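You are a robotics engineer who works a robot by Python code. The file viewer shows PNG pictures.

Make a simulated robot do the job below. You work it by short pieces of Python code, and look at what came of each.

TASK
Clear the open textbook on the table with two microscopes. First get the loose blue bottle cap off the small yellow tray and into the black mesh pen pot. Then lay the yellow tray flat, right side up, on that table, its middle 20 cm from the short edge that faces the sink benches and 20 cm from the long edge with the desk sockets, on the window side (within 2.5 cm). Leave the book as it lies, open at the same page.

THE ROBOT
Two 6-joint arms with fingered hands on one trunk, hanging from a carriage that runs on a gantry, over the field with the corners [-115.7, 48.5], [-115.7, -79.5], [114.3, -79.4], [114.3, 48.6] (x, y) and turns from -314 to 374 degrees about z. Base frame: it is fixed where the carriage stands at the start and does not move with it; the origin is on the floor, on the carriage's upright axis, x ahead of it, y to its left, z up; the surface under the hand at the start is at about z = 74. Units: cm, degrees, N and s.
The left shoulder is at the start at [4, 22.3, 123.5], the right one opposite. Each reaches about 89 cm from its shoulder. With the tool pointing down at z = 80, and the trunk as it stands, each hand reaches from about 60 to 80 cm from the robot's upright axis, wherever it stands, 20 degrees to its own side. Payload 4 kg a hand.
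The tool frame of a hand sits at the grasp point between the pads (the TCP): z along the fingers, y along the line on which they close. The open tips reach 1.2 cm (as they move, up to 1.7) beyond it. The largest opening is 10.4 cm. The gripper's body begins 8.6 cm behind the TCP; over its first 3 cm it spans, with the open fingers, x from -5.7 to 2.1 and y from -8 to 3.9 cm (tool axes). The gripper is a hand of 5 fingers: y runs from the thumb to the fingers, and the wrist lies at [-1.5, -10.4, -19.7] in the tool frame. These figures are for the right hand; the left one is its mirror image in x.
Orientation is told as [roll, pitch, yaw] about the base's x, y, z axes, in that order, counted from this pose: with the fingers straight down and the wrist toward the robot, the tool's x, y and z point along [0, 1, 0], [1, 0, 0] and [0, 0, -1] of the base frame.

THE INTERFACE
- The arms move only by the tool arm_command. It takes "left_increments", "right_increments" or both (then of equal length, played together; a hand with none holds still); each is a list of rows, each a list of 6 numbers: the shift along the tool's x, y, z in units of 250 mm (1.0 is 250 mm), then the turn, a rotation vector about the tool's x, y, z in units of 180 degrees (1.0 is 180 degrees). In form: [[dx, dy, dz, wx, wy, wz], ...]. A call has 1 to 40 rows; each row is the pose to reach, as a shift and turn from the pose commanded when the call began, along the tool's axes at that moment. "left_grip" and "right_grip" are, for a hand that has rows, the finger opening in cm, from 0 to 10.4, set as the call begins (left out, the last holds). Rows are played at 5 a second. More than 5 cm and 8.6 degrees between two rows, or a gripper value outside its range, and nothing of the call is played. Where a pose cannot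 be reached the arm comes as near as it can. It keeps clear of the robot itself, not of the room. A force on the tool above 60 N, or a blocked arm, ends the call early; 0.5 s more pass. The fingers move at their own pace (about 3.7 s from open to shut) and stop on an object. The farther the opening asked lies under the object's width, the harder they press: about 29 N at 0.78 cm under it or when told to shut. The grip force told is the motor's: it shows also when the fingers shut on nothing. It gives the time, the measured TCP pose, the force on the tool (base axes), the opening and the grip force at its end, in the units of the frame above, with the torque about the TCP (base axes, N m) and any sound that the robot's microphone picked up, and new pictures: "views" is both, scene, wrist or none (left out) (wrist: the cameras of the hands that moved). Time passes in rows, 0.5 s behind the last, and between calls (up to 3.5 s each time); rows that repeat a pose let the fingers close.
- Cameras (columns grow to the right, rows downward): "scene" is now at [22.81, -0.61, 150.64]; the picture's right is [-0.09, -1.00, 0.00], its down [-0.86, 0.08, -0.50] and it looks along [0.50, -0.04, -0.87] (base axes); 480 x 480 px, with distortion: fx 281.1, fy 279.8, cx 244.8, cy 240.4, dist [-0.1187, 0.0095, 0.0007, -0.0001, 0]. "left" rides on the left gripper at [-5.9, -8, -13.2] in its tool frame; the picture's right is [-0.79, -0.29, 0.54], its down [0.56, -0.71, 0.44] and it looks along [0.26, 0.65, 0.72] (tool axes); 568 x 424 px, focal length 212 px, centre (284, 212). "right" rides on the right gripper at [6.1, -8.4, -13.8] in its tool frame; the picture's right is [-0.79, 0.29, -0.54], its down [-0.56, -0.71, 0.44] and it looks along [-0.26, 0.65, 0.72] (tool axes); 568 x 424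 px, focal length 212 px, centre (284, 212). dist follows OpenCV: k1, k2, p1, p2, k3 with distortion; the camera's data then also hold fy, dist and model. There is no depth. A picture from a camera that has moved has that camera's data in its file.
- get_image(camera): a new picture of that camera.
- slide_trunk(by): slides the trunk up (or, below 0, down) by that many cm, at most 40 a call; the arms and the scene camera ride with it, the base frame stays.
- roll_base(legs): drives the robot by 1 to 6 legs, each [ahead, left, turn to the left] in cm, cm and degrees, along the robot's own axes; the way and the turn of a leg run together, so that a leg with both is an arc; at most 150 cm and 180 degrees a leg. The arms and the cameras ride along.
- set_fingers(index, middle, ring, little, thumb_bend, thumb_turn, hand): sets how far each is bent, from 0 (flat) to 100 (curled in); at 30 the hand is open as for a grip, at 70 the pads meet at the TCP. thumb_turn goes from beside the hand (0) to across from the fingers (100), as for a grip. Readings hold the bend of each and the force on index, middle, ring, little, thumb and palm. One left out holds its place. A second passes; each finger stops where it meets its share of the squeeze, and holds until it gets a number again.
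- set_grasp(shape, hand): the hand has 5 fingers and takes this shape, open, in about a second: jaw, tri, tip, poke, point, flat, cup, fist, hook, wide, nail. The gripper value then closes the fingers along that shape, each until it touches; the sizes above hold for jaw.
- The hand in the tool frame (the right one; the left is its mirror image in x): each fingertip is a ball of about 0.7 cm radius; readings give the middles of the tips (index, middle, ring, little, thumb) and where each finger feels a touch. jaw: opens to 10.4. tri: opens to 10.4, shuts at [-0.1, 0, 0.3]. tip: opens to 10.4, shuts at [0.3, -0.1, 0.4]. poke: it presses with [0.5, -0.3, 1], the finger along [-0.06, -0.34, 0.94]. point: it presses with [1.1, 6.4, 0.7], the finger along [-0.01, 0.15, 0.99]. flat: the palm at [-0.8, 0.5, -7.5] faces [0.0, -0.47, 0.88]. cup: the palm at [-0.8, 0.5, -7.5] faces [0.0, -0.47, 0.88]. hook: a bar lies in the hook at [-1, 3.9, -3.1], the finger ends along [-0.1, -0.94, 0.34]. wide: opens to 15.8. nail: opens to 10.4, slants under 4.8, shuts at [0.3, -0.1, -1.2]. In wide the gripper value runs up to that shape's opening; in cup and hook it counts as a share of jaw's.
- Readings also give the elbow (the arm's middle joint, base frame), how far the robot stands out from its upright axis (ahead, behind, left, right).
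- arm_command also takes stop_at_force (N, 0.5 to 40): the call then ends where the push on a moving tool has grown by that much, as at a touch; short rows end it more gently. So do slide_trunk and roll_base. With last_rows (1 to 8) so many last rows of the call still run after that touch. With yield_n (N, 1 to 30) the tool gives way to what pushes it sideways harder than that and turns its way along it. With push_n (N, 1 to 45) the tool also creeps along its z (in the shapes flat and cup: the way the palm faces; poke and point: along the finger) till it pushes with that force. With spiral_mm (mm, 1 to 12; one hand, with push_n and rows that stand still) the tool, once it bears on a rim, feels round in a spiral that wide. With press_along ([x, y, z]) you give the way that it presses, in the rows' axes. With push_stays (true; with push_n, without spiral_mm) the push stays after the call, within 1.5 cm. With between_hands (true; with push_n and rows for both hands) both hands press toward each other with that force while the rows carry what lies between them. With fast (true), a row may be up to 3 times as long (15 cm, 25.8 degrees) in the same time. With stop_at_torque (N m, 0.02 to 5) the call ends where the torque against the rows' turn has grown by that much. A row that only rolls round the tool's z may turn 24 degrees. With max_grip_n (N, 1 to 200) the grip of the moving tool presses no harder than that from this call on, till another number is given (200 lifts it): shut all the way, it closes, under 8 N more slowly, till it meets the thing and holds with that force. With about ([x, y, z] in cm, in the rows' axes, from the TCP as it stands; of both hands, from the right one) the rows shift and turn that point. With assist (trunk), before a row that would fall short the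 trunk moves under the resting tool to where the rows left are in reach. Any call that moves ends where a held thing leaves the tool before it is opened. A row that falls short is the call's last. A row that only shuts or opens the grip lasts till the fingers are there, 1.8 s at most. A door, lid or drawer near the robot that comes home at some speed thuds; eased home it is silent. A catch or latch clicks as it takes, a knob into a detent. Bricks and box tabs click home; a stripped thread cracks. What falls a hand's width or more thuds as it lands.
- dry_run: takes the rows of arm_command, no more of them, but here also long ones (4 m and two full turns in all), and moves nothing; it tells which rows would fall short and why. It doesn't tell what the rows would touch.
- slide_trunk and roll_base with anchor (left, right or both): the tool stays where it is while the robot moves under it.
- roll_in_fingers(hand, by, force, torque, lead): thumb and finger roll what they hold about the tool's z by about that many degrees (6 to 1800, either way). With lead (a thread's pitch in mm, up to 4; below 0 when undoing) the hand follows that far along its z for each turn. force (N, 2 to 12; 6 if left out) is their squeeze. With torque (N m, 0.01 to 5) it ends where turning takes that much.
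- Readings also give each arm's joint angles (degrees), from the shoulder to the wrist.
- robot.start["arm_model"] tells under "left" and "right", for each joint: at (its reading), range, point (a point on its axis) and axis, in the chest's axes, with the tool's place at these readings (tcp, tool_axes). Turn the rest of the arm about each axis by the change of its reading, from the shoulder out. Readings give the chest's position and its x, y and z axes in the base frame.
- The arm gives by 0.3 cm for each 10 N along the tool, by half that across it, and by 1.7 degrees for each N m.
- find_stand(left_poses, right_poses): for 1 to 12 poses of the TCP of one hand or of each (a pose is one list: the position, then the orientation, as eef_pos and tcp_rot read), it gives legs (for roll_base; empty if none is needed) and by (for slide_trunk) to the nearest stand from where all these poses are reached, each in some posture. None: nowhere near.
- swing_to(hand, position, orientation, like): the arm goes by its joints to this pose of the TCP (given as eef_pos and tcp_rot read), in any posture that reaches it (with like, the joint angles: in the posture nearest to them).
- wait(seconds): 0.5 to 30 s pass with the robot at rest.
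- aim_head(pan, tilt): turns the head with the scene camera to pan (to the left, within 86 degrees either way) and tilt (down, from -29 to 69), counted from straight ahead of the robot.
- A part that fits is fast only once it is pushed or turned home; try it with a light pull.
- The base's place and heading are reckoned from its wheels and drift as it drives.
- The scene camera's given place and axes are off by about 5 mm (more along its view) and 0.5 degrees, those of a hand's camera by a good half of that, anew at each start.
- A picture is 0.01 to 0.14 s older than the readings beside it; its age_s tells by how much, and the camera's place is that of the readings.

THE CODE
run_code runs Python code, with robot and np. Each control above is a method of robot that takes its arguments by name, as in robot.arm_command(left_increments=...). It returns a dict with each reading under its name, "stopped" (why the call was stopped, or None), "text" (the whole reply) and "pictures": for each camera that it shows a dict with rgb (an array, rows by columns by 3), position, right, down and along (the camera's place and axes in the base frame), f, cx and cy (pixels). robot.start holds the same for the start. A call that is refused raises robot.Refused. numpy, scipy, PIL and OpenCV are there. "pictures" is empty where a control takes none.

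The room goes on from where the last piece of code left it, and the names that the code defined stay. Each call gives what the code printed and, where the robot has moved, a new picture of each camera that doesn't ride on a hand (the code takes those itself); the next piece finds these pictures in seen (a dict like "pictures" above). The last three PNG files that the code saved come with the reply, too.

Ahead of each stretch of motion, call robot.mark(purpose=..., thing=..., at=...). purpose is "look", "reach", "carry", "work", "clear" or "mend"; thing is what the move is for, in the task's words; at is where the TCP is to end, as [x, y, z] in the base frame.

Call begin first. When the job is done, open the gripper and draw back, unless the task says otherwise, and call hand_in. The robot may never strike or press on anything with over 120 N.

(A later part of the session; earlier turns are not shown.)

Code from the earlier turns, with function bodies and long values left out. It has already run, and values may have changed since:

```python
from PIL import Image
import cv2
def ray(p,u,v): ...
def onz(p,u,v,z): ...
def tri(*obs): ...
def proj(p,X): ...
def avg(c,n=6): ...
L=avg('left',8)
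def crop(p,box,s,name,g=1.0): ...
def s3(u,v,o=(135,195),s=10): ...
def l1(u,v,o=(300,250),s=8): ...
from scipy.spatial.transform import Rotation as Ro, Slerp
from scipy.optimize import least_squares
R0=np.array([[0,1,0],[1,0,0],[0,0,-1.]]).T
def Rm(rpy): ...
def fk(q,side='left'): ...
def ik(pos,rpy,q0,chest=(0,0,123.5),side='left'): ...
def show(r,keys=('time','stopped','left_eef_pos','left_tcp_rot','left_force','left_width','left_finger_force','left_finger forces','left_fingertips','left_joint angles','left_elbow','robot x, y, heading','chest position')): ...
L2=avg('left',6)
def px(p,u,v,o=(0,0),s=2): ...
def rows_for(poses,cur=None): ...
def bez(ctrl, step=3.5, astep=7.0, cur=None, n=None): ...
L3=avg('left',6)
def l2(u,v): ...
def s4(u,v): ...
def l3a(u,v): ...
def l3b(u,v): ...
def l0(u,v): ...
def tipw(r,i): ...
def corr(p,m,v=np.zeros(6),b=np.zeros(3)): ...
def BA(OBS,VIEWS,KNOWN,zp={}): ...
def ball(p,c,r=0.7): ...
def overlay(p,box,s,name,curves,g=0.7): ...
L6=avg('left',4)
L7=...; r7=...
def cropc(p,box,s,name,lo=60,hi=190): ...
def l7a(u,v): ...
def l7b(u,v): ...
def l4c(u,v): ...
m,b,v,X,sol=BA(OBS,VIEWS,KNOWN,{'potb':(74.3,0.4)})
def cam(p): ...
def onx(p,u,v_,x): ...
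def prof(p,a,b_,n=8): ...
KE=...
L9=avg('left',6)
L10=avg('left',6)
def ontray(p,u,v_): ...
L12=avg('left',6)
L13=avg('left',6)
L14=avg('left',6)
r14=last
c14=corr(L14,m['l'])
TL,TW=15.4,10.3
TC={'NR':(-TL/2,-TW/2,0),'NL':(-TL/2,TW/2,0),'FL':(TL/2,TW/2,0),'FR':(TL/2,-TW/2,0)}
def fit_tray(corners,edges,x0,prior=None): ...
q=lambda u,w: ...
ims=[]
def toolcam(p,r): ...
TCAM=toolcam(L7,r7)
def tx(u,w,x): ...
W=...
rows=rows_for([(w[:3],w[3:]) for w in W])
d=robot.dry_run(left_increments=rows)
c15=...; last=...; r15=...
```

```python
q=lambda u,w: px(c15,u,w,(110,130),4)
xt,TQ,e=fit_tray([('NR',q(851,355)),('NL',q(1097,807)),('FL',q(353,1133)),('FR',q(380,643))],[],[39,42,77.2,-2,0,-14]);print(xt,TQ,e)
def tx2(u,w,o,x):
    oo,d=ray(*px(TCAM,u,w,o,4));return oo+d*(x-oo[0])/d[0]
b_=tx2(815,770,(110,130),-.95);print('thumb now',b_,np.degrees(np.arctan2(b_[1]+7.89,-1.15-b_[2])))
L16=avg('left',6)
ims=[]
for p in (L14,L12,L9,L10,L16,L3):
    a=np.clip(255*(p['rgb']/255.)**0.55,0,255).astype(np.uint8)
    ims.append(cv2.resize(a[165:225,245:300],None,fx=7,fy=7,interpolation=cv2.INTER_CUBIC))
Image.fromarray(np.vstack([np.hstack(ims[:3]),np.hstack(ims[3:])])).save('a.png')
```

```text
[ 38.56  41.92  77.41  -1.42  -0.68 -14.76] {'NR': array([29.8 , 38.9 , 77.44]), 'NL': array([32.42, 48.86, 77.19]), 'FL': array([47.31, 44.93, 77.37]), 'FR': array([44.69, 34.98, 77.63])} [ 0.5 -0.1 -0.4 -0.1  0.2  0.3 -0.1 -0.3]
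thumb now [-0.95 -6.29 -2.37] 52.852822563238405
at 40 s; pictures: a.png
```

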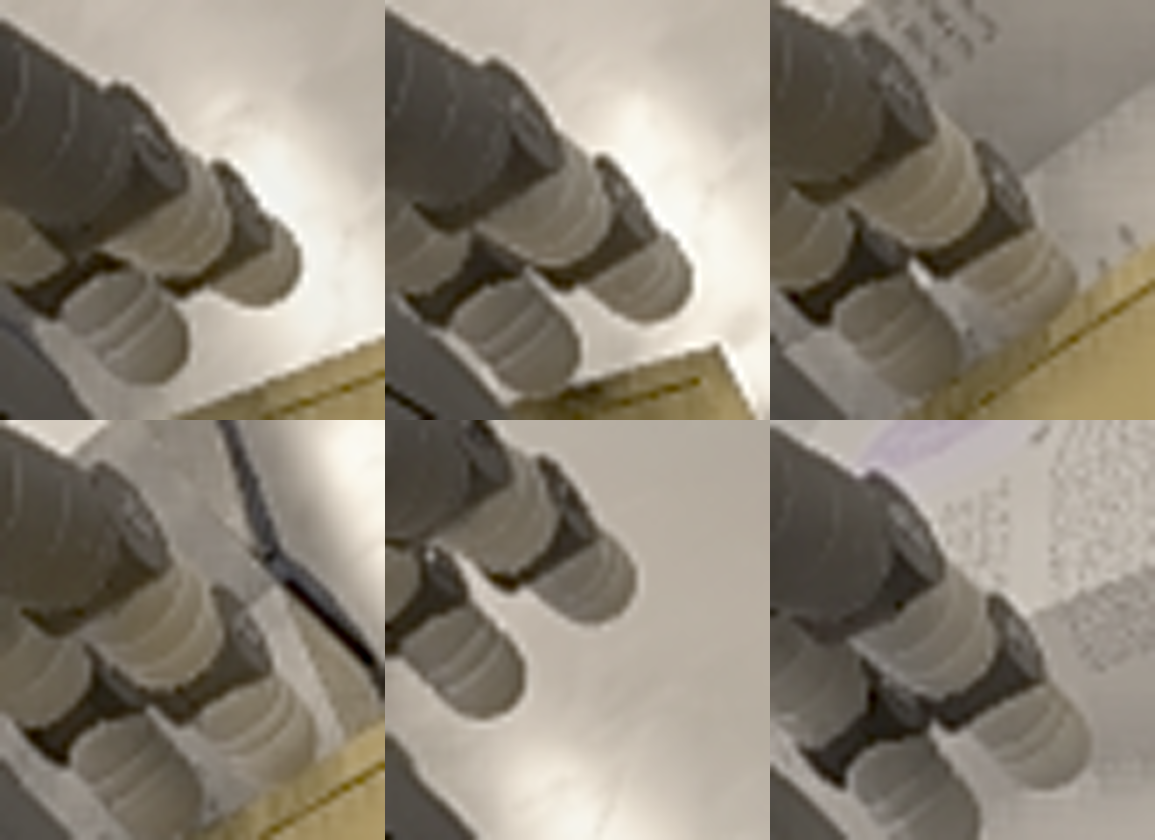

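```python
print(r15['text'][:700])
last=robot.wait(seconds=0.5)
show(last,KE)
```

```text
time: 40.4
left_eef_pos: [34.21, 40.94, 79.5]
left_tcp_rot: [-2.9, -8.4, -104.7]
left_force: [-0.5, -0.4, 0.8]
left_mean force: [0.1, -0.15, -0.05]
left_wrist_torque: [-0.01, 0.0, -0.03]
left_width: 13.33
left_finger_force: 0.0
left_shape: fingers
left_bend: [25.0, 26.0, 29.0, 14.0, 0.0, 96.0]
left_finger forces: [0.0, 0.0, 0.0, 0.0, 0.1, 0.0]
left_fingertips: [[-1.14, 6.87, -0.41], [0.95, 6.77, -0.16], [3.14, 6.05, -0.45], [5.74, 6.58, -2.59], [-0.03, -7.89, -1.15]]
left_joint angles: [-21.8, 61.9, 0.0, 118.3, 101.5, -80.2, -86.1]
left_elbow: [9.84, 59.52, 107.51]
right_eef_pos: [68.3, -35.73, 111.66]
right_tcp_rot: [0.1, -0.1, -0.1]
right_force: [0.1, -1.1, -0.5]
right_mean force: [0.12, -
time : 40.9
stopped : None
left_eef_pos : [34.22, 40.95, 79.5]
left_tcp_rot : [-2.9, -8.4, -104.7]
left_force : [-0.4, 0.1, 0.2]
left_mean force : [-0.18, 0.0, -0.23]
left_width : 12.67
left_finger_force : 0.1
left_finger forces : [0.0, 0.0, 0.0, 0.0, 0.0, 0.0]
left_fingertips : [[-1.05, 6.07, 0.06], [0.97, 6.05, 0.1], [3.1, 5.48, -0.17], [5.66, 6.18, -2.4], [-0.03, -7.89, -1.15]]
left_touch : None
left_bend : [31.0, 29.0, 35.0, 22.0, 0.0, 96.0]
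at 41 s; pictures: scene
```

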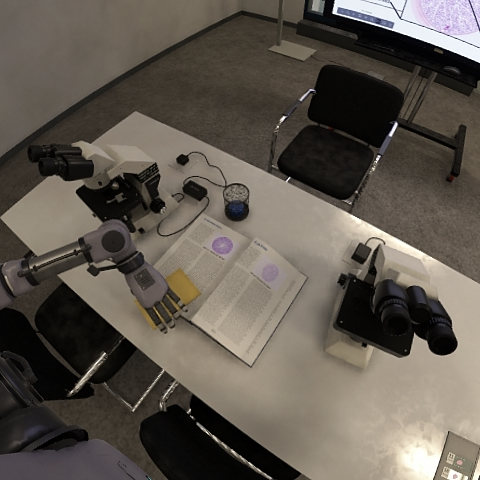

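```python
robot.mark(purpose="mend",thing="yellow tray",at=[34.25,42.45,76.7])
W=[(34.25,41.5,79.2,-3,-7,-104.7),(34.25,42.15,78.7,-3,-5.3,-104.7),(34.25,42.45,78.0,-3,-4.4,-104.7),(34.25,42.45,77.3,-3,-4.2,-104.7),(34.25,42.45,76.85,-3,-4.2,-104.7),(34.25,42.45,76.7,-3,-4.2,-104.7)]
rows=rows_for([(w[:3],w[3:]) for w in W])
last=robot.arm_command(left_increments=rows,left_grip=12.3)
show(last,KE+('left_shape',))
print([tipw(last,i) for i in range(5)])
L17=avg('left',6);r17=last;c17=corr(L17,m['l'])
overlay(L17,(110,130,400,400),4,'a.png',[(ball(c17,tipw(last,i)),'lime') for i in (0,1,2,4)]+[(proj(c17,np.array([TQ[k] for k in ('FR','NR','NL','FL','FR')])),'red')])
```

```text
time : 42.3
stopped : None
left_eef_pos : [34.36, 42.51, 76.56]
left_tcp_rot : [-3.2, -4.4, -104.6]
left_force : [-0.4, 0.2, -0.1]
left_mean force : None
left_width : 12.24
left_finger_force : 0.1
left_finger forces : [0.1, 0.0, 0.0, 0.1, 0.0, 0.0]
left_fingertips : [[-1.22, 6.84, -0.27], [0.99, 6.93, -0.09], [3.2, 6.8, -0.5], [5.63, 6.23, -2.38], [-0.09, -6.93, -0.51]]
left_touch : None
left_bend : [25.0, 25.0, 24.0, 19.0, 0.0, 97.0]
left_shape : wide
[array([31.48, 36.24, 77.42]), array([33.58, 35.58, 77.13]), array([35.78, 35.16, 77.4 ]), array([38.4 , 35.2 , 79.09]), array([36.05, 49.25, 76.54])]
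at 42 s; pictures: scene, a.png
```

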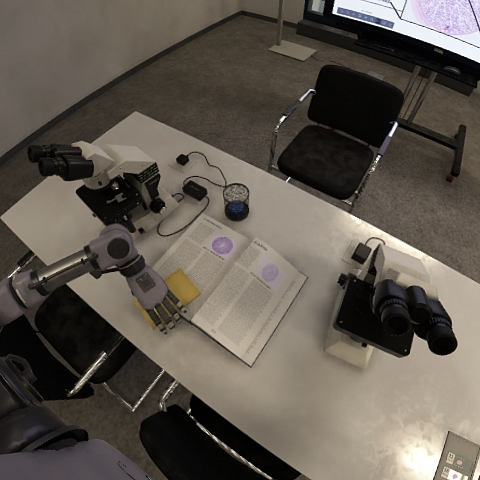

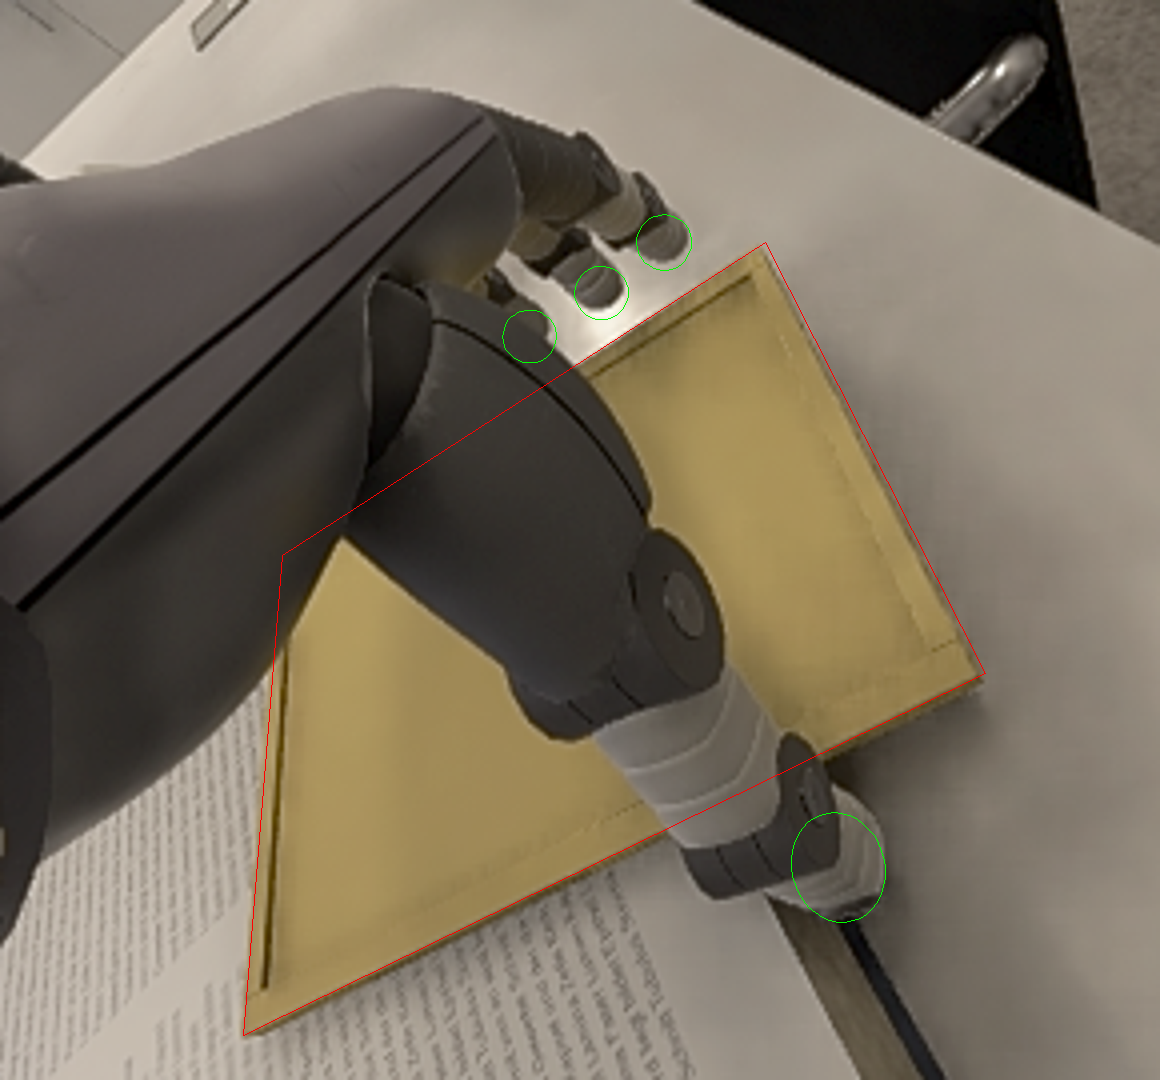

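```python
robot.mark(purpose="mend",thing="yellow tray",at=[34.15,41.95,76.55])
last=robot.arm_command(left_increments=[[0,0.3/25,0.05/25,0,0,0],[0,0.5/25,0.12/25,0,0,0]])
show(last,('left_eef_pos','left_finger forces'))
last=robot.set_fingers(index=50,middle=50,ring=44,hand='left')
show(last,('left_fingertips','left_finger forces','left_touch'))
last=robot.wait(seconds=1.3)
show(last,KE)
print([tipw(last,i) for i in range(5)])
L18=avg('left',6);r18=last;c18=corr(L18,m['l'])
overlay(L18,(110,130,400,400),4,'a.png',[(ball(c18,tipw(last,i)),'lime') for i in (0,1,2,4)]+[(proj(c18,np.array([TQ[k] for k in ('FR','NR','NL','FL','FR')])),'red')])
```

```text
left_eef_pos : [33.92, 42.03, 76.55]
left_finger forces : [0.0, 0.0, 0.0, 0.1, 0.1, 0.0]
left_fingertips : [[-1.04, 4.83, 0.42], [0.95, 4.95, 0.18], [2.94, 4.85, 0.04], [5.63, 6.23, -2.38], [-0.09, -6.93, -0.51]]
left_finger forces : [0.7, 0.0, 0.4, 0.0, 0.8, 0.1]
left_touch : [[-0.98, 4.24, 0.04], None, None, None, [-0.04, -6.24, -1.03]]
time : 45.6
stopped : None
left_eef_pos : [33.92, 42.02, 76.55]
left_tcp_rot : [-3.2, -4.4, -104.6]
left_force : [0.4, 0.1, 0.2]
left_mean force : [-0.07, -0.07, 0.2]
left_width : 10.13
left_finger_force : 7.1
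left_finger forces : [2.4, 2.1, 2.7, 0.0, 7.3, 0.0]
left_fingertips : [[-1.04, 4.38, 0.43], [1.03, 4.2, 0.33], [2.98, 4.23, 0.03], [5.63, 6.23, -2.38], [-0.1, -7.12, -0.37]]
left_touch : [[-0.95, 3.9, -0.02], [0.95, 3.9, -0.11], [2.88, 3.84, -0.3], None, [-0.12, -6.51, -0.79]]
left_bend : [41.0, 43.0, 43.0, 19.0, 0.0, 96.0]
[array([31.78, 38.03, 76.52]), array([33.83, 37.68, 76.49]), array([35.73, 37.17, 76.68]), array([37.96, 34.71, 79.08]), array([35.64, 48.94, 76.38])]
at 46 s; pictures: scene, a.png
```

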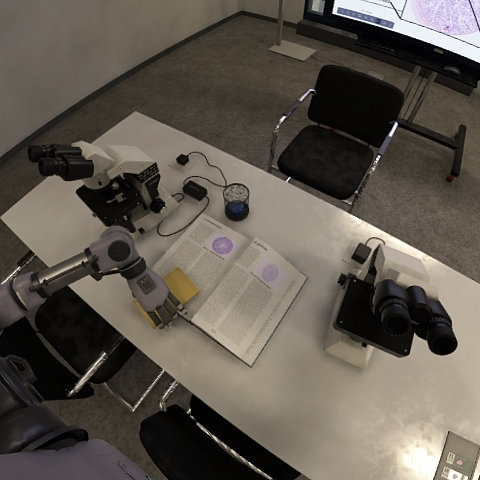

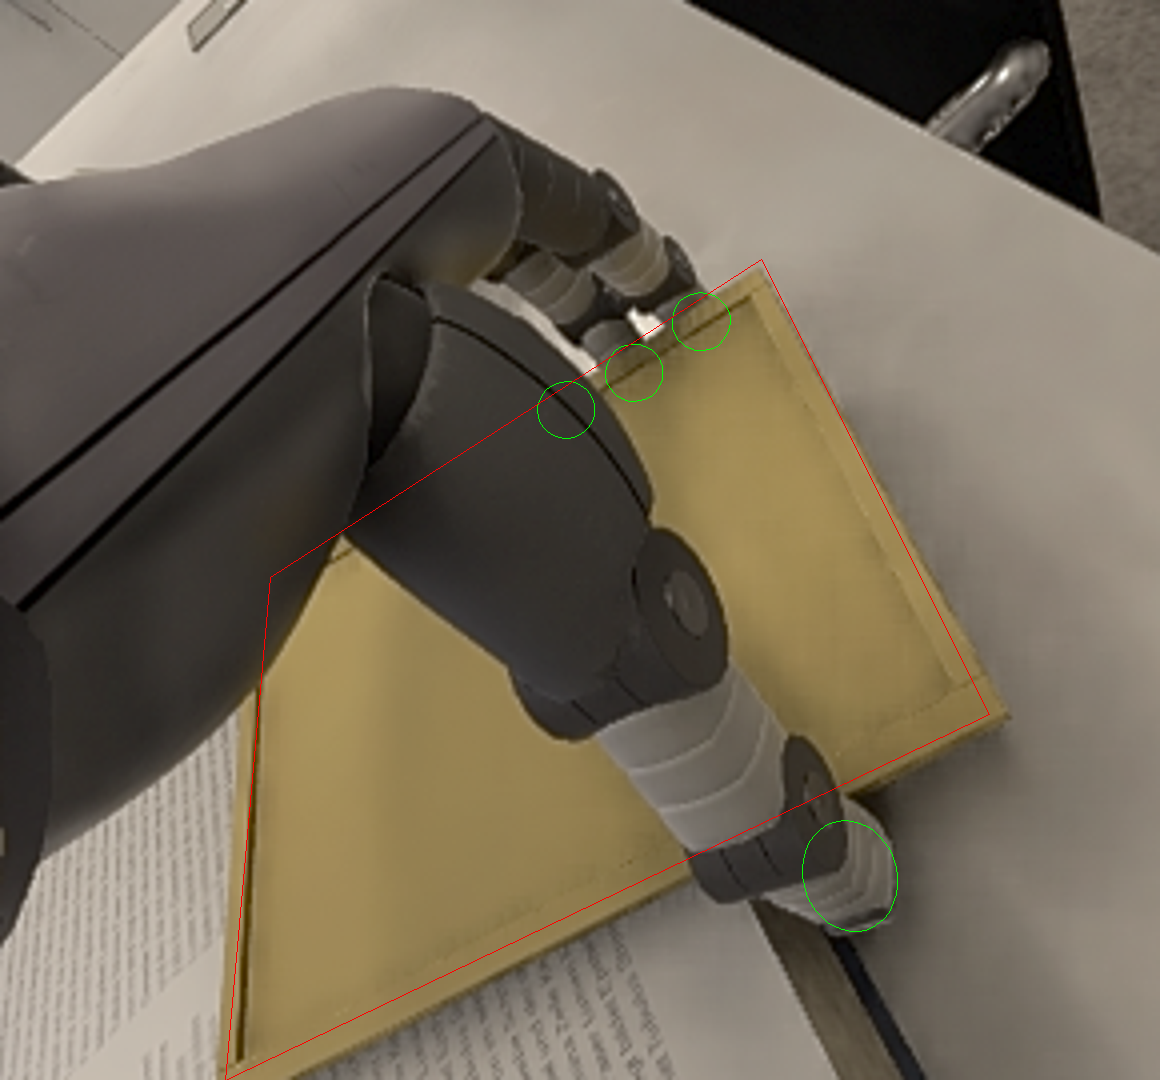

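```python
ch=np.array(last['chest position'])
for pos,rpy in [((33.9,42,80),(-3,-4,-104)),((33,40,84),(-3,-3,-98)),((32.5,38,85),(-3,-3,-95)),((32.5,38,85),(-3,-3,-104)),((34,36,85),(-3,-3,-104)),((32.5,42,85),(-3,-3,-90))]:
    print(pos,rpy,*ik(pos,rpy,last['left_joint angles'],ch))
for pos,rpy in [((60,-42,82),(-3,-3,-95)),((71.5,-43,75),(-3,-3,-90))]:
    print(pos,rpy,*ik(pos,rpy,last['left_joint angles'],(25,-72,123.5)))
robot.mark(purpose="carry",thing="yellow tray",at=[33.7,42.0,80.0])
p0=np.array(last['left_eef_pos']);o=last['left_tcp_rot']
path=[(p0+[-0.06*d,0,d],o) for d in (0.3,0.9,1.7,2.5,3.1,3.45)]
last=robot.arm_command(left_increments=rows_for(path))
show(last,KE)
L19=avg('left',6);r19=last;c19=corr(L19,m['l'])
overlay(L19,(110,130,400,424),4,'a.png',[])
```

```text
(33.9, 42, 80) (-3, -4, -104) [-25.31  67.38   0.   121.46 100.03 -74.39 -83.67] 9.117033446638571e-11 [ 10.12  60.89 110.18] [39.2  52.82 98.84]
(33, 40, 84) (-3, -3, -98) [-46.36 111.01   0.   127.4  135.91 -31.14 -97.14] 0.6103731455080136 [ 24.06  61.24 129.76] [ 37.7   50.82 102.67]
(32.5, 38, 85) (-3, -3, -95) [ -49.91  121.61    0.    128.59  155.41  -22.13 -109.13] 1.0132162995131047 [ 28.79  58.42 132.74] [ 36.93  48.75 103.45]
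(32.5, 38, 85) (-3, -3, -104) [-36.19  93.46   0.   134.12 111.04 -48.1  -79.  ] 2.780518091355545e-13 [ 16.71  63.47 123.33] [ 37.72  48.5  104.04]
(34, 36, 85) (-3, -3, -104) [-21.66  66.32   0.   134.67  96.25 -75.81 -67.88] 1.536201937236269e-13 [ 10.76  60.64 109.48] [ 39.22  46.5  104.04]
(32.5, 42, 85) (-3, -3, -90) [-46.46 110.24   0.   122.89 142.5  -32.11 -98.27] 3.0723119424267034 [ 23.76  61.41 129.44] [ 38.03  52.77 102.11]
(60, -42, 82) (-3, -3, -95) [ -0.73  38.91   0.   116.31  82.02 -99.53 -66.37] 8.359517579594475e-12 [ 31.69 -28.08  96.69] [ 63.52 -30.81 101.04]
(71.5, -43, 75) (-3, -3, -90) [  19.29   19.15    0.     83.53   59.83 -103.8   -81.2 ] 7.092446341884624e-14 [ 42.6  -38.41  93.82] [ 74.03 -31.55  94.04]
time : 47.1
stopped : None
left_eef_pos : [33.85, 41.98, 80.0]
left_tcp_rot : [-3.3, -4.4, -104.6]
left_force : [-0.7, 0.3, -0.2]
left_mean force : None
left_width : 10.11
left_finger_force : 6.9
left_finger forces : [2.2, 2.1, 2.7, 0.1, 7.2, 0.0]
left_fingertips : [[-1.04, 4.38, 0.43], [1.03, 4.2, 0.33], [2.98, 4.23, 0.03], [5.63, 6.23, -2.38], [-0.14, -7.19, -0.39]]
left_touch : [[-1.05, 3.91, -0.05], [0.99, 3.9, -0.21], [2.89, 3.83, -0.28], None, [-0.17, -6.53, -0.82]]
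left_bend : [41.0, 43.0, 43.0, 19.0, 0.0, 96.0]
at 47 s; pictures: scene, a.png
```

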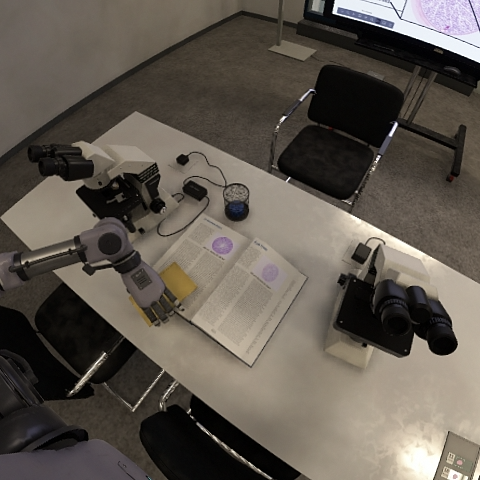

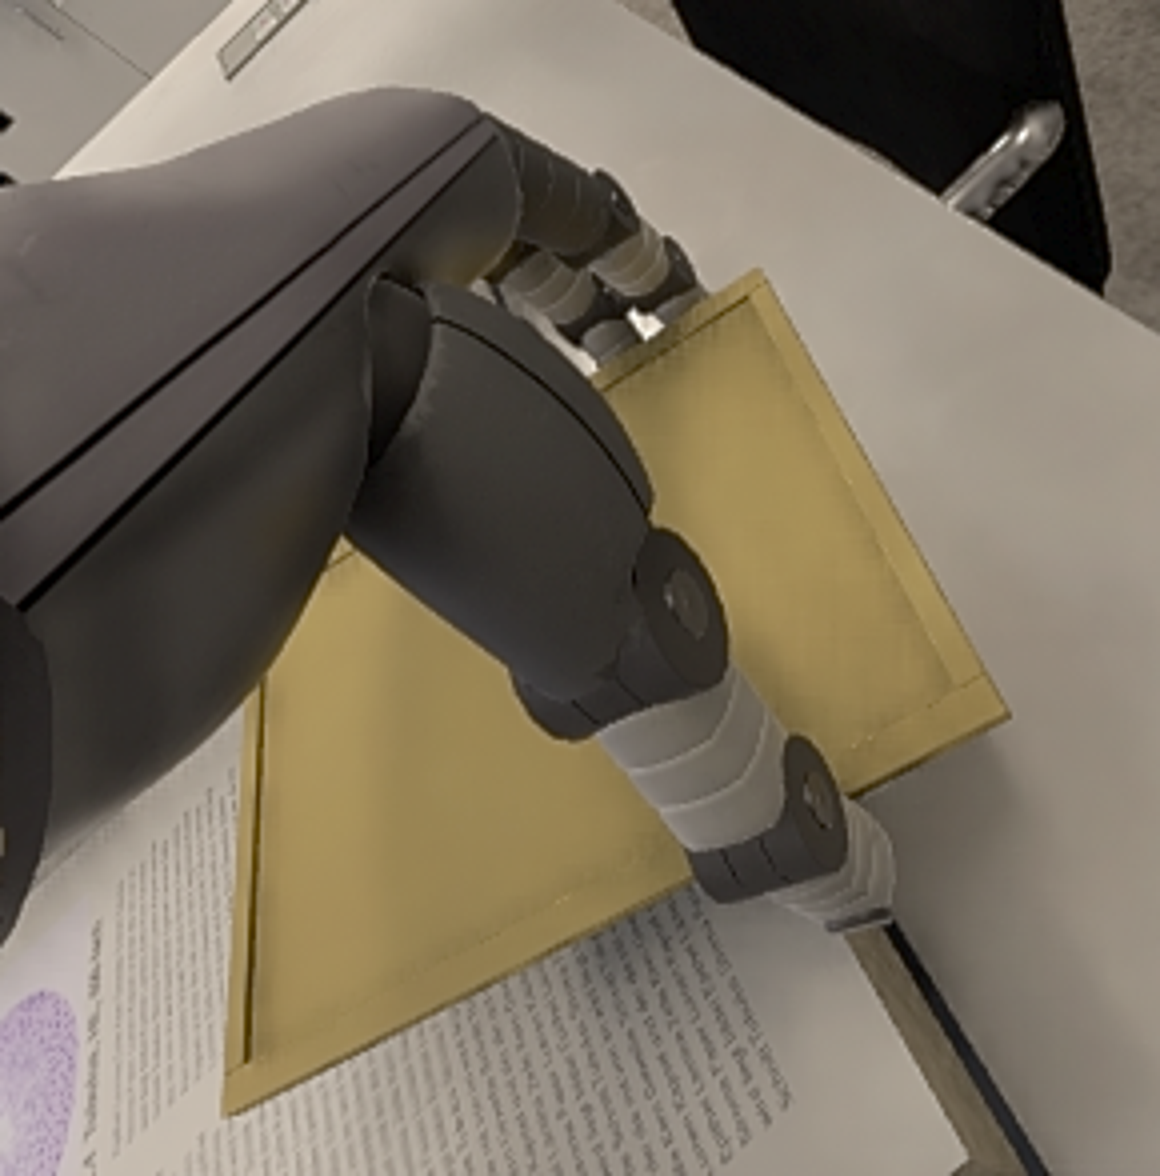

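```python
print('stand behind',onz(*px(L13,850,160),0))
robot.mark(purpose="carry",thing="yellow tray",at=[49.9,-39.0,85.0])
last=robot.slide_trunk(by=5)
show(last,('stopped','left_eef_pos','left_finger forces','left_touch','left_elbow'))
if not last['stopped'] and last['left_finger forces'][4]>5:
    last=robot.roll_base(legs=[[-9,-77,0],[25,-4,0]])
    show(last,KE+('robot x, y, heading','chest position','left_elbow'))
S7=avg('scene',6);L20=avg('left',6);r20=last
crop(S7,(0,0,480,480),2,'a.png',0.8);crop(L20,(0,0,568,424),2,'b.png',0.8)
```

```text
stand behind [-61.72 -60.85   0.  ]
stopped : None
left_eef_pos : [33.91, 42.06, 84.92]
left_finger forces : [2.2, 2.1, 2.8, 0.0, 7.1, 0.0]
left_touch : [[-0.96, 3.96, 0.03], [0.89, 3.9, -0.14], [2.84, 3.82, -0.29], None, [-0.12, -6.44, -0.81]]
left_elbow : [9.99, 60.84, 115.08]
time : 54.2
stopped : None
left_eef_pos : [49.65, -38.89, 84.99]
left_tcp_rot : [-3.2, -4.2, -104.3]
left_force : [0.6, -0.5, 0.3]
left_mean force : None
left_width : 10.11
left_finger_force : 6.8
left_finger forces : [2.2, 2.0, 2.7, 0.0, 7.3, 0.0]
left_fingertips : [[-1.04, 4.38, 0.43], [1.03, 4.2, 0.33], [2.98, 4.23, 0.03], [5.63, 6.23, -2.38], [-0.14, -7.19, -0.39]]
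left_touch : [[-1.04, 3.88, 0.01], [0.87, 3.95, -0.08], [2.89, 3.84, -0.31], None, [-0.09, -6.51, -0.74]]
left_bend : [41.0, 43.0, 43.0, 19.0, 0.0, 96.0]
robot x, y, heading : [25.16, -74.39, 0.4]
chest position : [25.2, -74.31, 128.38]
left_elbow : [25.48, -20.23, 115.03]
at 54 s; pictures: scene, a.png, b.png
```

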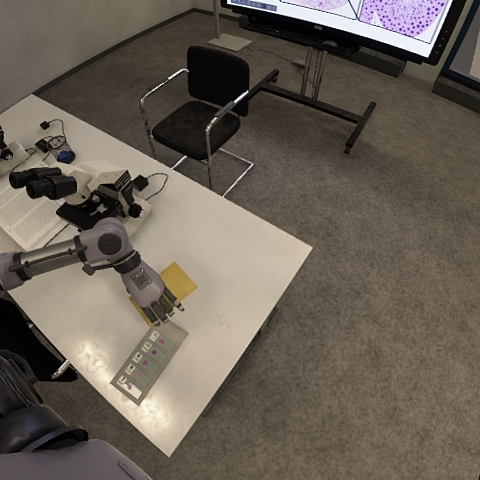

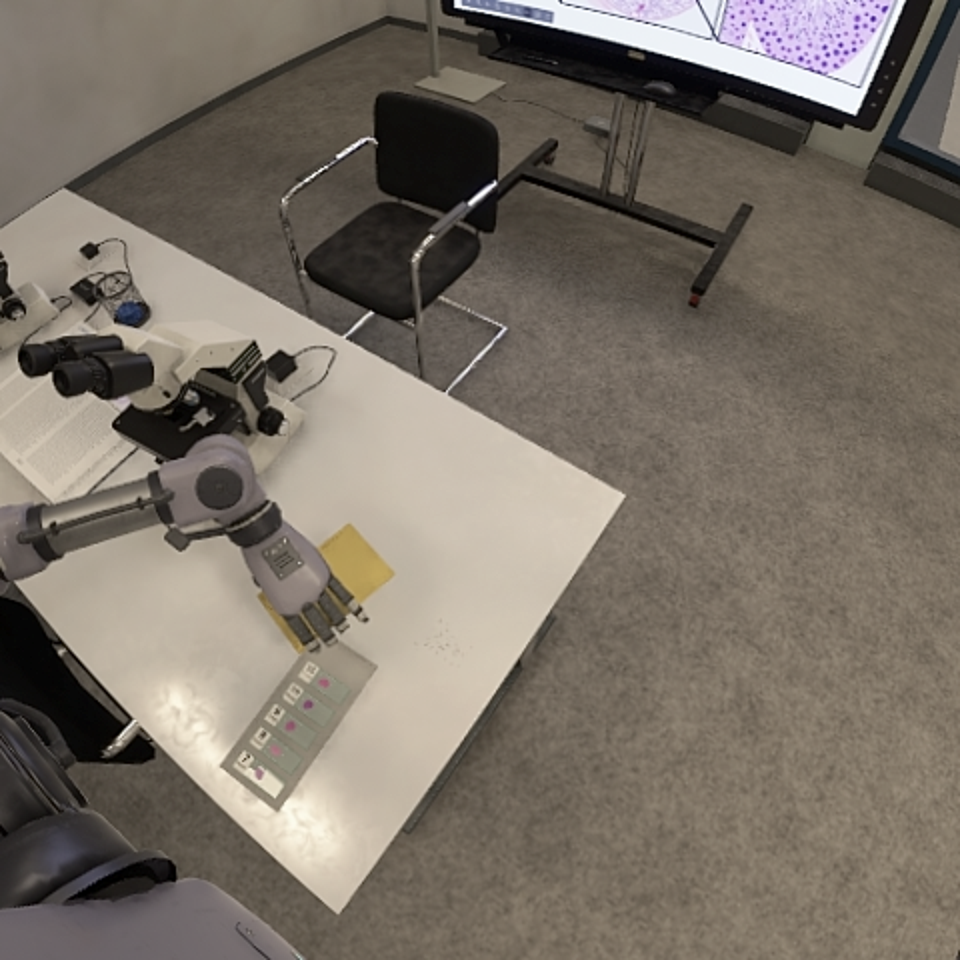

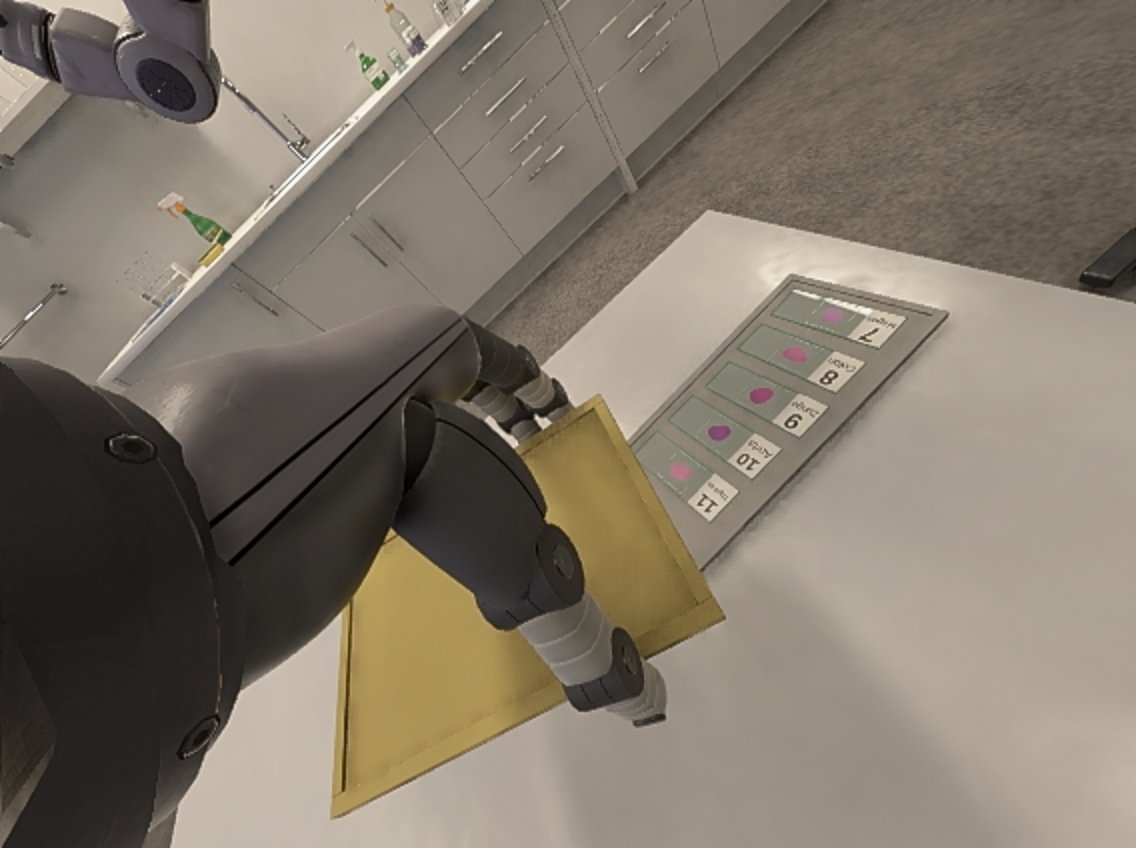

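```python
from scipy.ndimage import map_coordinates
def edge_pts(p,a,b_,n=20,w=4):
    g=p['rgb'].astype(float).mean(2);a=np.array(a,float);b_=np.array(b_,float);t=(b_-a)/np.linalg.norm(b_-a);nn=np.array([-t[1],t[0]]);out=[]
    ks=np.arange(-w,w+.01,0.25)
    for s in np.linspace(.04,.96,n):
        c=a+s*(b_-a)
        pr=np.mean([map_coordinates(g,[c[1]+j*t[1]+ks*nn[1],c[0]+j*t[0]+ks*nn[0]],order=1) for j in (-2,-1,0,1,2)],0)
        d=np.abs(np.gradient(pr));d=np.where(d>0.5*d.max(),d,0);out.append(c+nn*(ks@d/d.sum()))
    return np.array(out)
def line(p,pts,z=74):
    Q=np.array([onz(p,u,w,z)[:2] for u,w in pts]);c=Q.mean(0);V=np.linalg.svd(Q-c)[2];return c,V[0],np.std((Q-c)@V[1])
def table(p):
    far=line(p,edge_pts(p,(180,172.5),(312.5,247.5)));sh=line(p,edge_pts(p,(312.5,247.5),(169,457)))
    s=np.linalg.solve(np.array([far[1],-sh[1]]).T,sh[0]-far[0]);C=far[0]+s[0]*far[1]
    uf=far[1]*np.sign(far[1][1]);us=-sh[1]*np.sign(sh[1][0]);print(far,sh)
    return C,uf,us
cs7=corr(S7,m['s']);c20=corr(L20,m['l'])
for p in (S7,cs7):
    C,uf,us=table(p);print('corner',C,'goal',C+20*uf+20*us,'near corner',onz(*px(p,338,914),74))
print('near corner, hand camera',onz(*px(c20,708,210),74),tri(px(c20,708,210),px(cs7,338,914)))
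print('grey tray corner',onz(*px(c20,948,312),74.4),onz(*px(cs7,219,766),74.4),tri(px(c20,948,312),px(cs7,219,766)))
print('slide 11',onz(*px(c20,680,471),74.3),onz(*px(cs7,324,683),74.3),tri(px(c20,680,471),px(cs7,324,683)))
xt,TQ2,e=fit_tray([('NR',px(c20,600,394)),('NL',px(c20,724,617)),('FL',px(c20,331,817))],[(('FL','FR'),px(c20,342,612)),(('NR','FR'),px(c20,517,445))],[54,-39,85.5,-2,0,-14]);print(xt,e)
xt2,TQ2,e=fit_tray([('NR',px(c20,600,394)),('NL',px(c20,724,617)),('FL',px(c20,331,817)),('FL',px(cs7,350,523)),('FR',px(cs7,396,574))],[(('FL','FR'),px(c20,342,612)),(('NR','FR'),px(c20,517,445))],[54,-39,85.5,-2,0,-14]);print(xt2,e)
Rc=Rm(last['left_tcp_rot']);off=Rc.T@(xt[:3]-last['left_eef_pos']);Rrel=Rc.T@Ro.from_euler('xyz',xt[3:],degrees=True).as_matrix();print(off)
print('hand rpy for level tray',Ro.from_matrix(Rrel.T@R0.T).as_euler('xyz',degrees=True))
```

```text
(array([ 95.59, -35.31]), array([ 0.01, -1.  ]), np.float64(0.03970196617271985)) (array([ 56.51, -63.28]), array([-1.  , -0.01]), np.float64(0.02499103512001283))
corner [ 95.9  -62.89] goal [ 75.68 -43.09] near corner [ 23.67 -63.48  74.  ]
(array([ 96.  , -35.81]), array([ 0., -1.]), np.float64(0.03974936716732451)) (array([ 56.64, -63.46]), array([-1., -0.]), np.float64(0.025035245145555003))
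corner [ 96.1  -63.41] goal [ 76.03 -43.44] near corner [ 23.73 -63.38  74.  ]
near corner, hand camera [ 23.77 -63.54  74.  ] (array([ 23.8 , -63.41,  74.09]), [np.float64(0.05), np.float64(0.05)])
grey tray corner [ 27.43 -39.33  74.4 ] [ 27.39 -38.91  74.4 ] (array([ 27.58, -39.13,  74.75]), [np.float64(0.12), np.float64(0.12)])
slide 11 [ 44.55 -43.59  74.3 ] [ 44.61 -43.07  74.3 ] (array([ 44.61, -43.25,  74.83]), [np.float64(0.01), np.float64(0.01)])
[ 54.13 -38.72  85.89  -3.26  -2.99 -12.46] [-0.1 -0.3  0.   0.   0.  -0.1  0.1  0.4]
[ 54.15 -38.73  85.88  -3.36  -3.08 -12.39] [-0.3 -0.1 -0.2  0.   0.   0.1 -0.3  1.1 -0.8  0.9  0.3  0.5]
[ 4.24 -1.2  -1.23]
hand rpy for level tray [ -6.29  -1.03 -91.61]
at 54 s; pictures: none, as the robot has not moved
```

```python
G=np.array([76.0,-43.45]);o=[-8.0,-3.9,-91.6]
tcp=G-(Rm(o)@off)[:2];print(tcp)
Rt=Rm(o)@Rrel;print({k:(75+(Rm(o)@off+Rt@np.array(c))[2]-0.7).round(2) for k,c in TC.items()},[(75+(Rm(o)@np.array(t))[2]-0.63).round(2) for t in last['left_fingertips']])
robot.mark(purpose="carry",thing="yellow tray",at=[float(tcp[0]),float(tcp[1]),74.8])
rows=rows_for(bez([[tcp[0]-5,tcp[1],85,-6,-3.9,-94],[tcp[0],tcp[1],81,*o],[tcp[0],tcp[1],75.7,*o]],step=2.8))
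d=robot.dry_run(left_increments=rows);print(len(rows),d['text'])
if 'every row' in d['text']:
    last=robot.arm_command(left_increments=rows)
    show(last,('stopped','left_eef_pos','left_force','left_finger forces'))
    if not last['stopped']:
        last=robot.arm_command(left_increments=rows_for([([tcp[0],tcp[1],z],o) for z in (75.4,75.15,75.0,74.88,74.76,74.64)]),stop_at_force=2.0)
    show(last,KE)
L21=avg('left',6);r21=last;crop(L21,(0,0,568,424),2,'b.png',0.8)
```

```text
[ 71.6  -44.57]
{'NR': np.float64(75.34), 'NL': np.float64(74.83), 'FL': np.float64(74.35), 'FR': np.float64(74.86)} [np.float64(74.39), np.float64(74.19), np.float64(74.21), np.float64(76.36), np.float64(74.29)]
13 every row is in reach
left fingertips at the last pose, as now bent (base frame): [[70.3, -48.9, 75.7], [72.3, -48.7, 75.6], [74.3, -48.8, 75.6], [77.3, -50.8, 77.7], [71.6, -37.3, 75.6]]
stopped : None
left_eef_pos : [71.41, -44.49, 75.76]
left_force : [0.2, -0.7, -0.6]
left_finger forces : [2.2, 2.0, 2.8, 0.0, 7.1, 0.0]
time : 58.6
stopped : stopped in row 5 (left hand): the force on the tool changed by as much as was asked; the commanded pose now lies on the row's line, as far along as the tool got
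left_eef_pos : [71.68, -44.61, 75.12]
left_tcp_rot : [-7.9, -3.6, -91.6]
left_force : [-0.6, 0.6, 0.4]
left_mean force : None
left_width : 10.11
left_finger_force : 7.4
left_finger forces : [2.3, 3.3, 2.1, 0.1, 6.7, 0.1]
left_fingertips : [[-1.04, 4.38, 0.43], [1.03, 4.2, 0.33], [2.93, 4.24, 0.2], [5.63, 6.23, -2.38], [-0.14, -7.19, -0.39]]
left_touch : [[-1.03, 3.89, 0.04], [1.09, 4.0, 0.3], [2.89, 3.81, -0.18], None, [-0.04, -6.54, -0.83]]
left_bend : [41.0, 43.0, 43.0, 19.0, 0.0, 96.0]
at 59 s; pictures: scene, b.png
```

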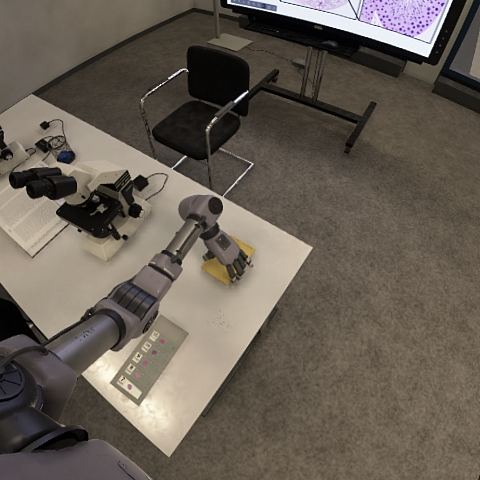

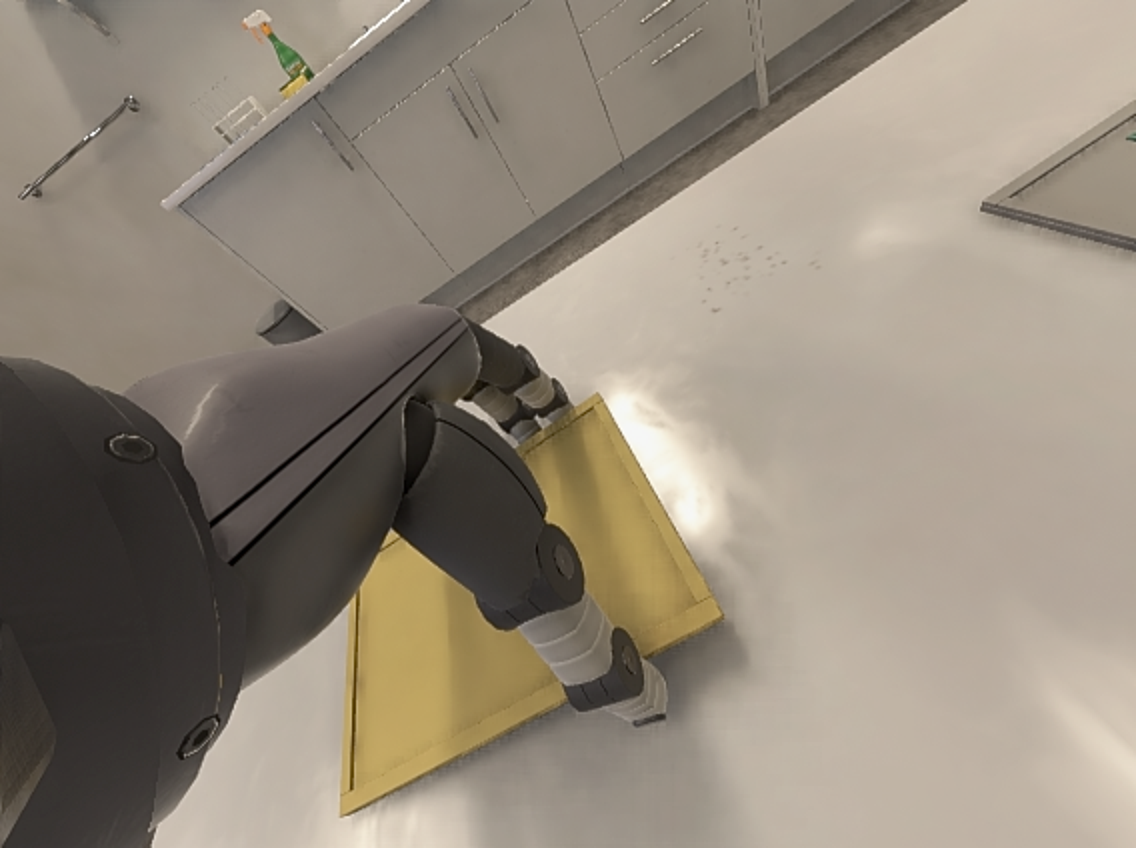

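```python
robot.mark(purpose="clear",thing="yellow tray",at=[60,-42,91])
last=robot.arm_command(left_increments=[[0]*6],left_grip=13.4)
print([l for l in last['text'].split('\n') if 'sound' in l or 'thud' in l])
show(last,('stopped','left_width','left_finger forces','left_touch','left_fingertips'))
L22=avg('left',3);crop(L22,(0,0,568,424),2,'a.png',0.8)
if max(last['left_finger forces'])<0.5 and last['left_width']>11.5:
    last=robot.arm_command(left_increments=rows_for(bez([[71.5,-44.2,86,-5,-2,-91],[60,-42,91,0,0,-85]])))
    show(last)
    L23=avg('left',6);S8=avg('scene',8)
    crop(L23,(0,0,568,424),2,'b.png',0.8);crop(S8,(160,170,330,340),6,'c.png',0.9)
```

```text
[]
stopped : None
left_width : 14.53
left_finger forces : [0.0, 0.0, 0.0, 0.0, 0.0, 0.0]
left_touch : None
left_fingertips : [[-1.33, 7.26, -0.61], [1.07, 7.45, -0.54], [3.31, 7.33, -0.89], [5.88, 7.43, -3.57], [0.01, -8.55, -1.53]]
time : 62.8
stopped : None
left_eef_pos : [60.1, -42.03, 90.79]
left_tcp_rot : [-0.1, 0.1, -84.7]
left_force : [1.1, -0.9, -0.1]
left_width : 13.45
left_finger_force : 0.1
left_finger forces : [0.0, 0.0, 0.1, 0.0, 0.0, 0.1]
left_fingertips : [[-1.33, 7.26, -0.61], [1.07, 7.45, -0.54], [3.31, 7.33, -0.89], [5.79, 6.72, -2.83], [-0.01, -7.5, -0.57]]
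left_joint angles : [-6.7, 54.4, 0.0, 124.4, 86.8, -82.3, -55.4]
left_elbow : [29.32, -23.94, 108.28]
robot x, y, heading : [25.21, -74.39, 0.4]
chest position : [25.23, -74.32, 128.38]
at 63 s; pictures: scene, a.png, b.png, c.png
```

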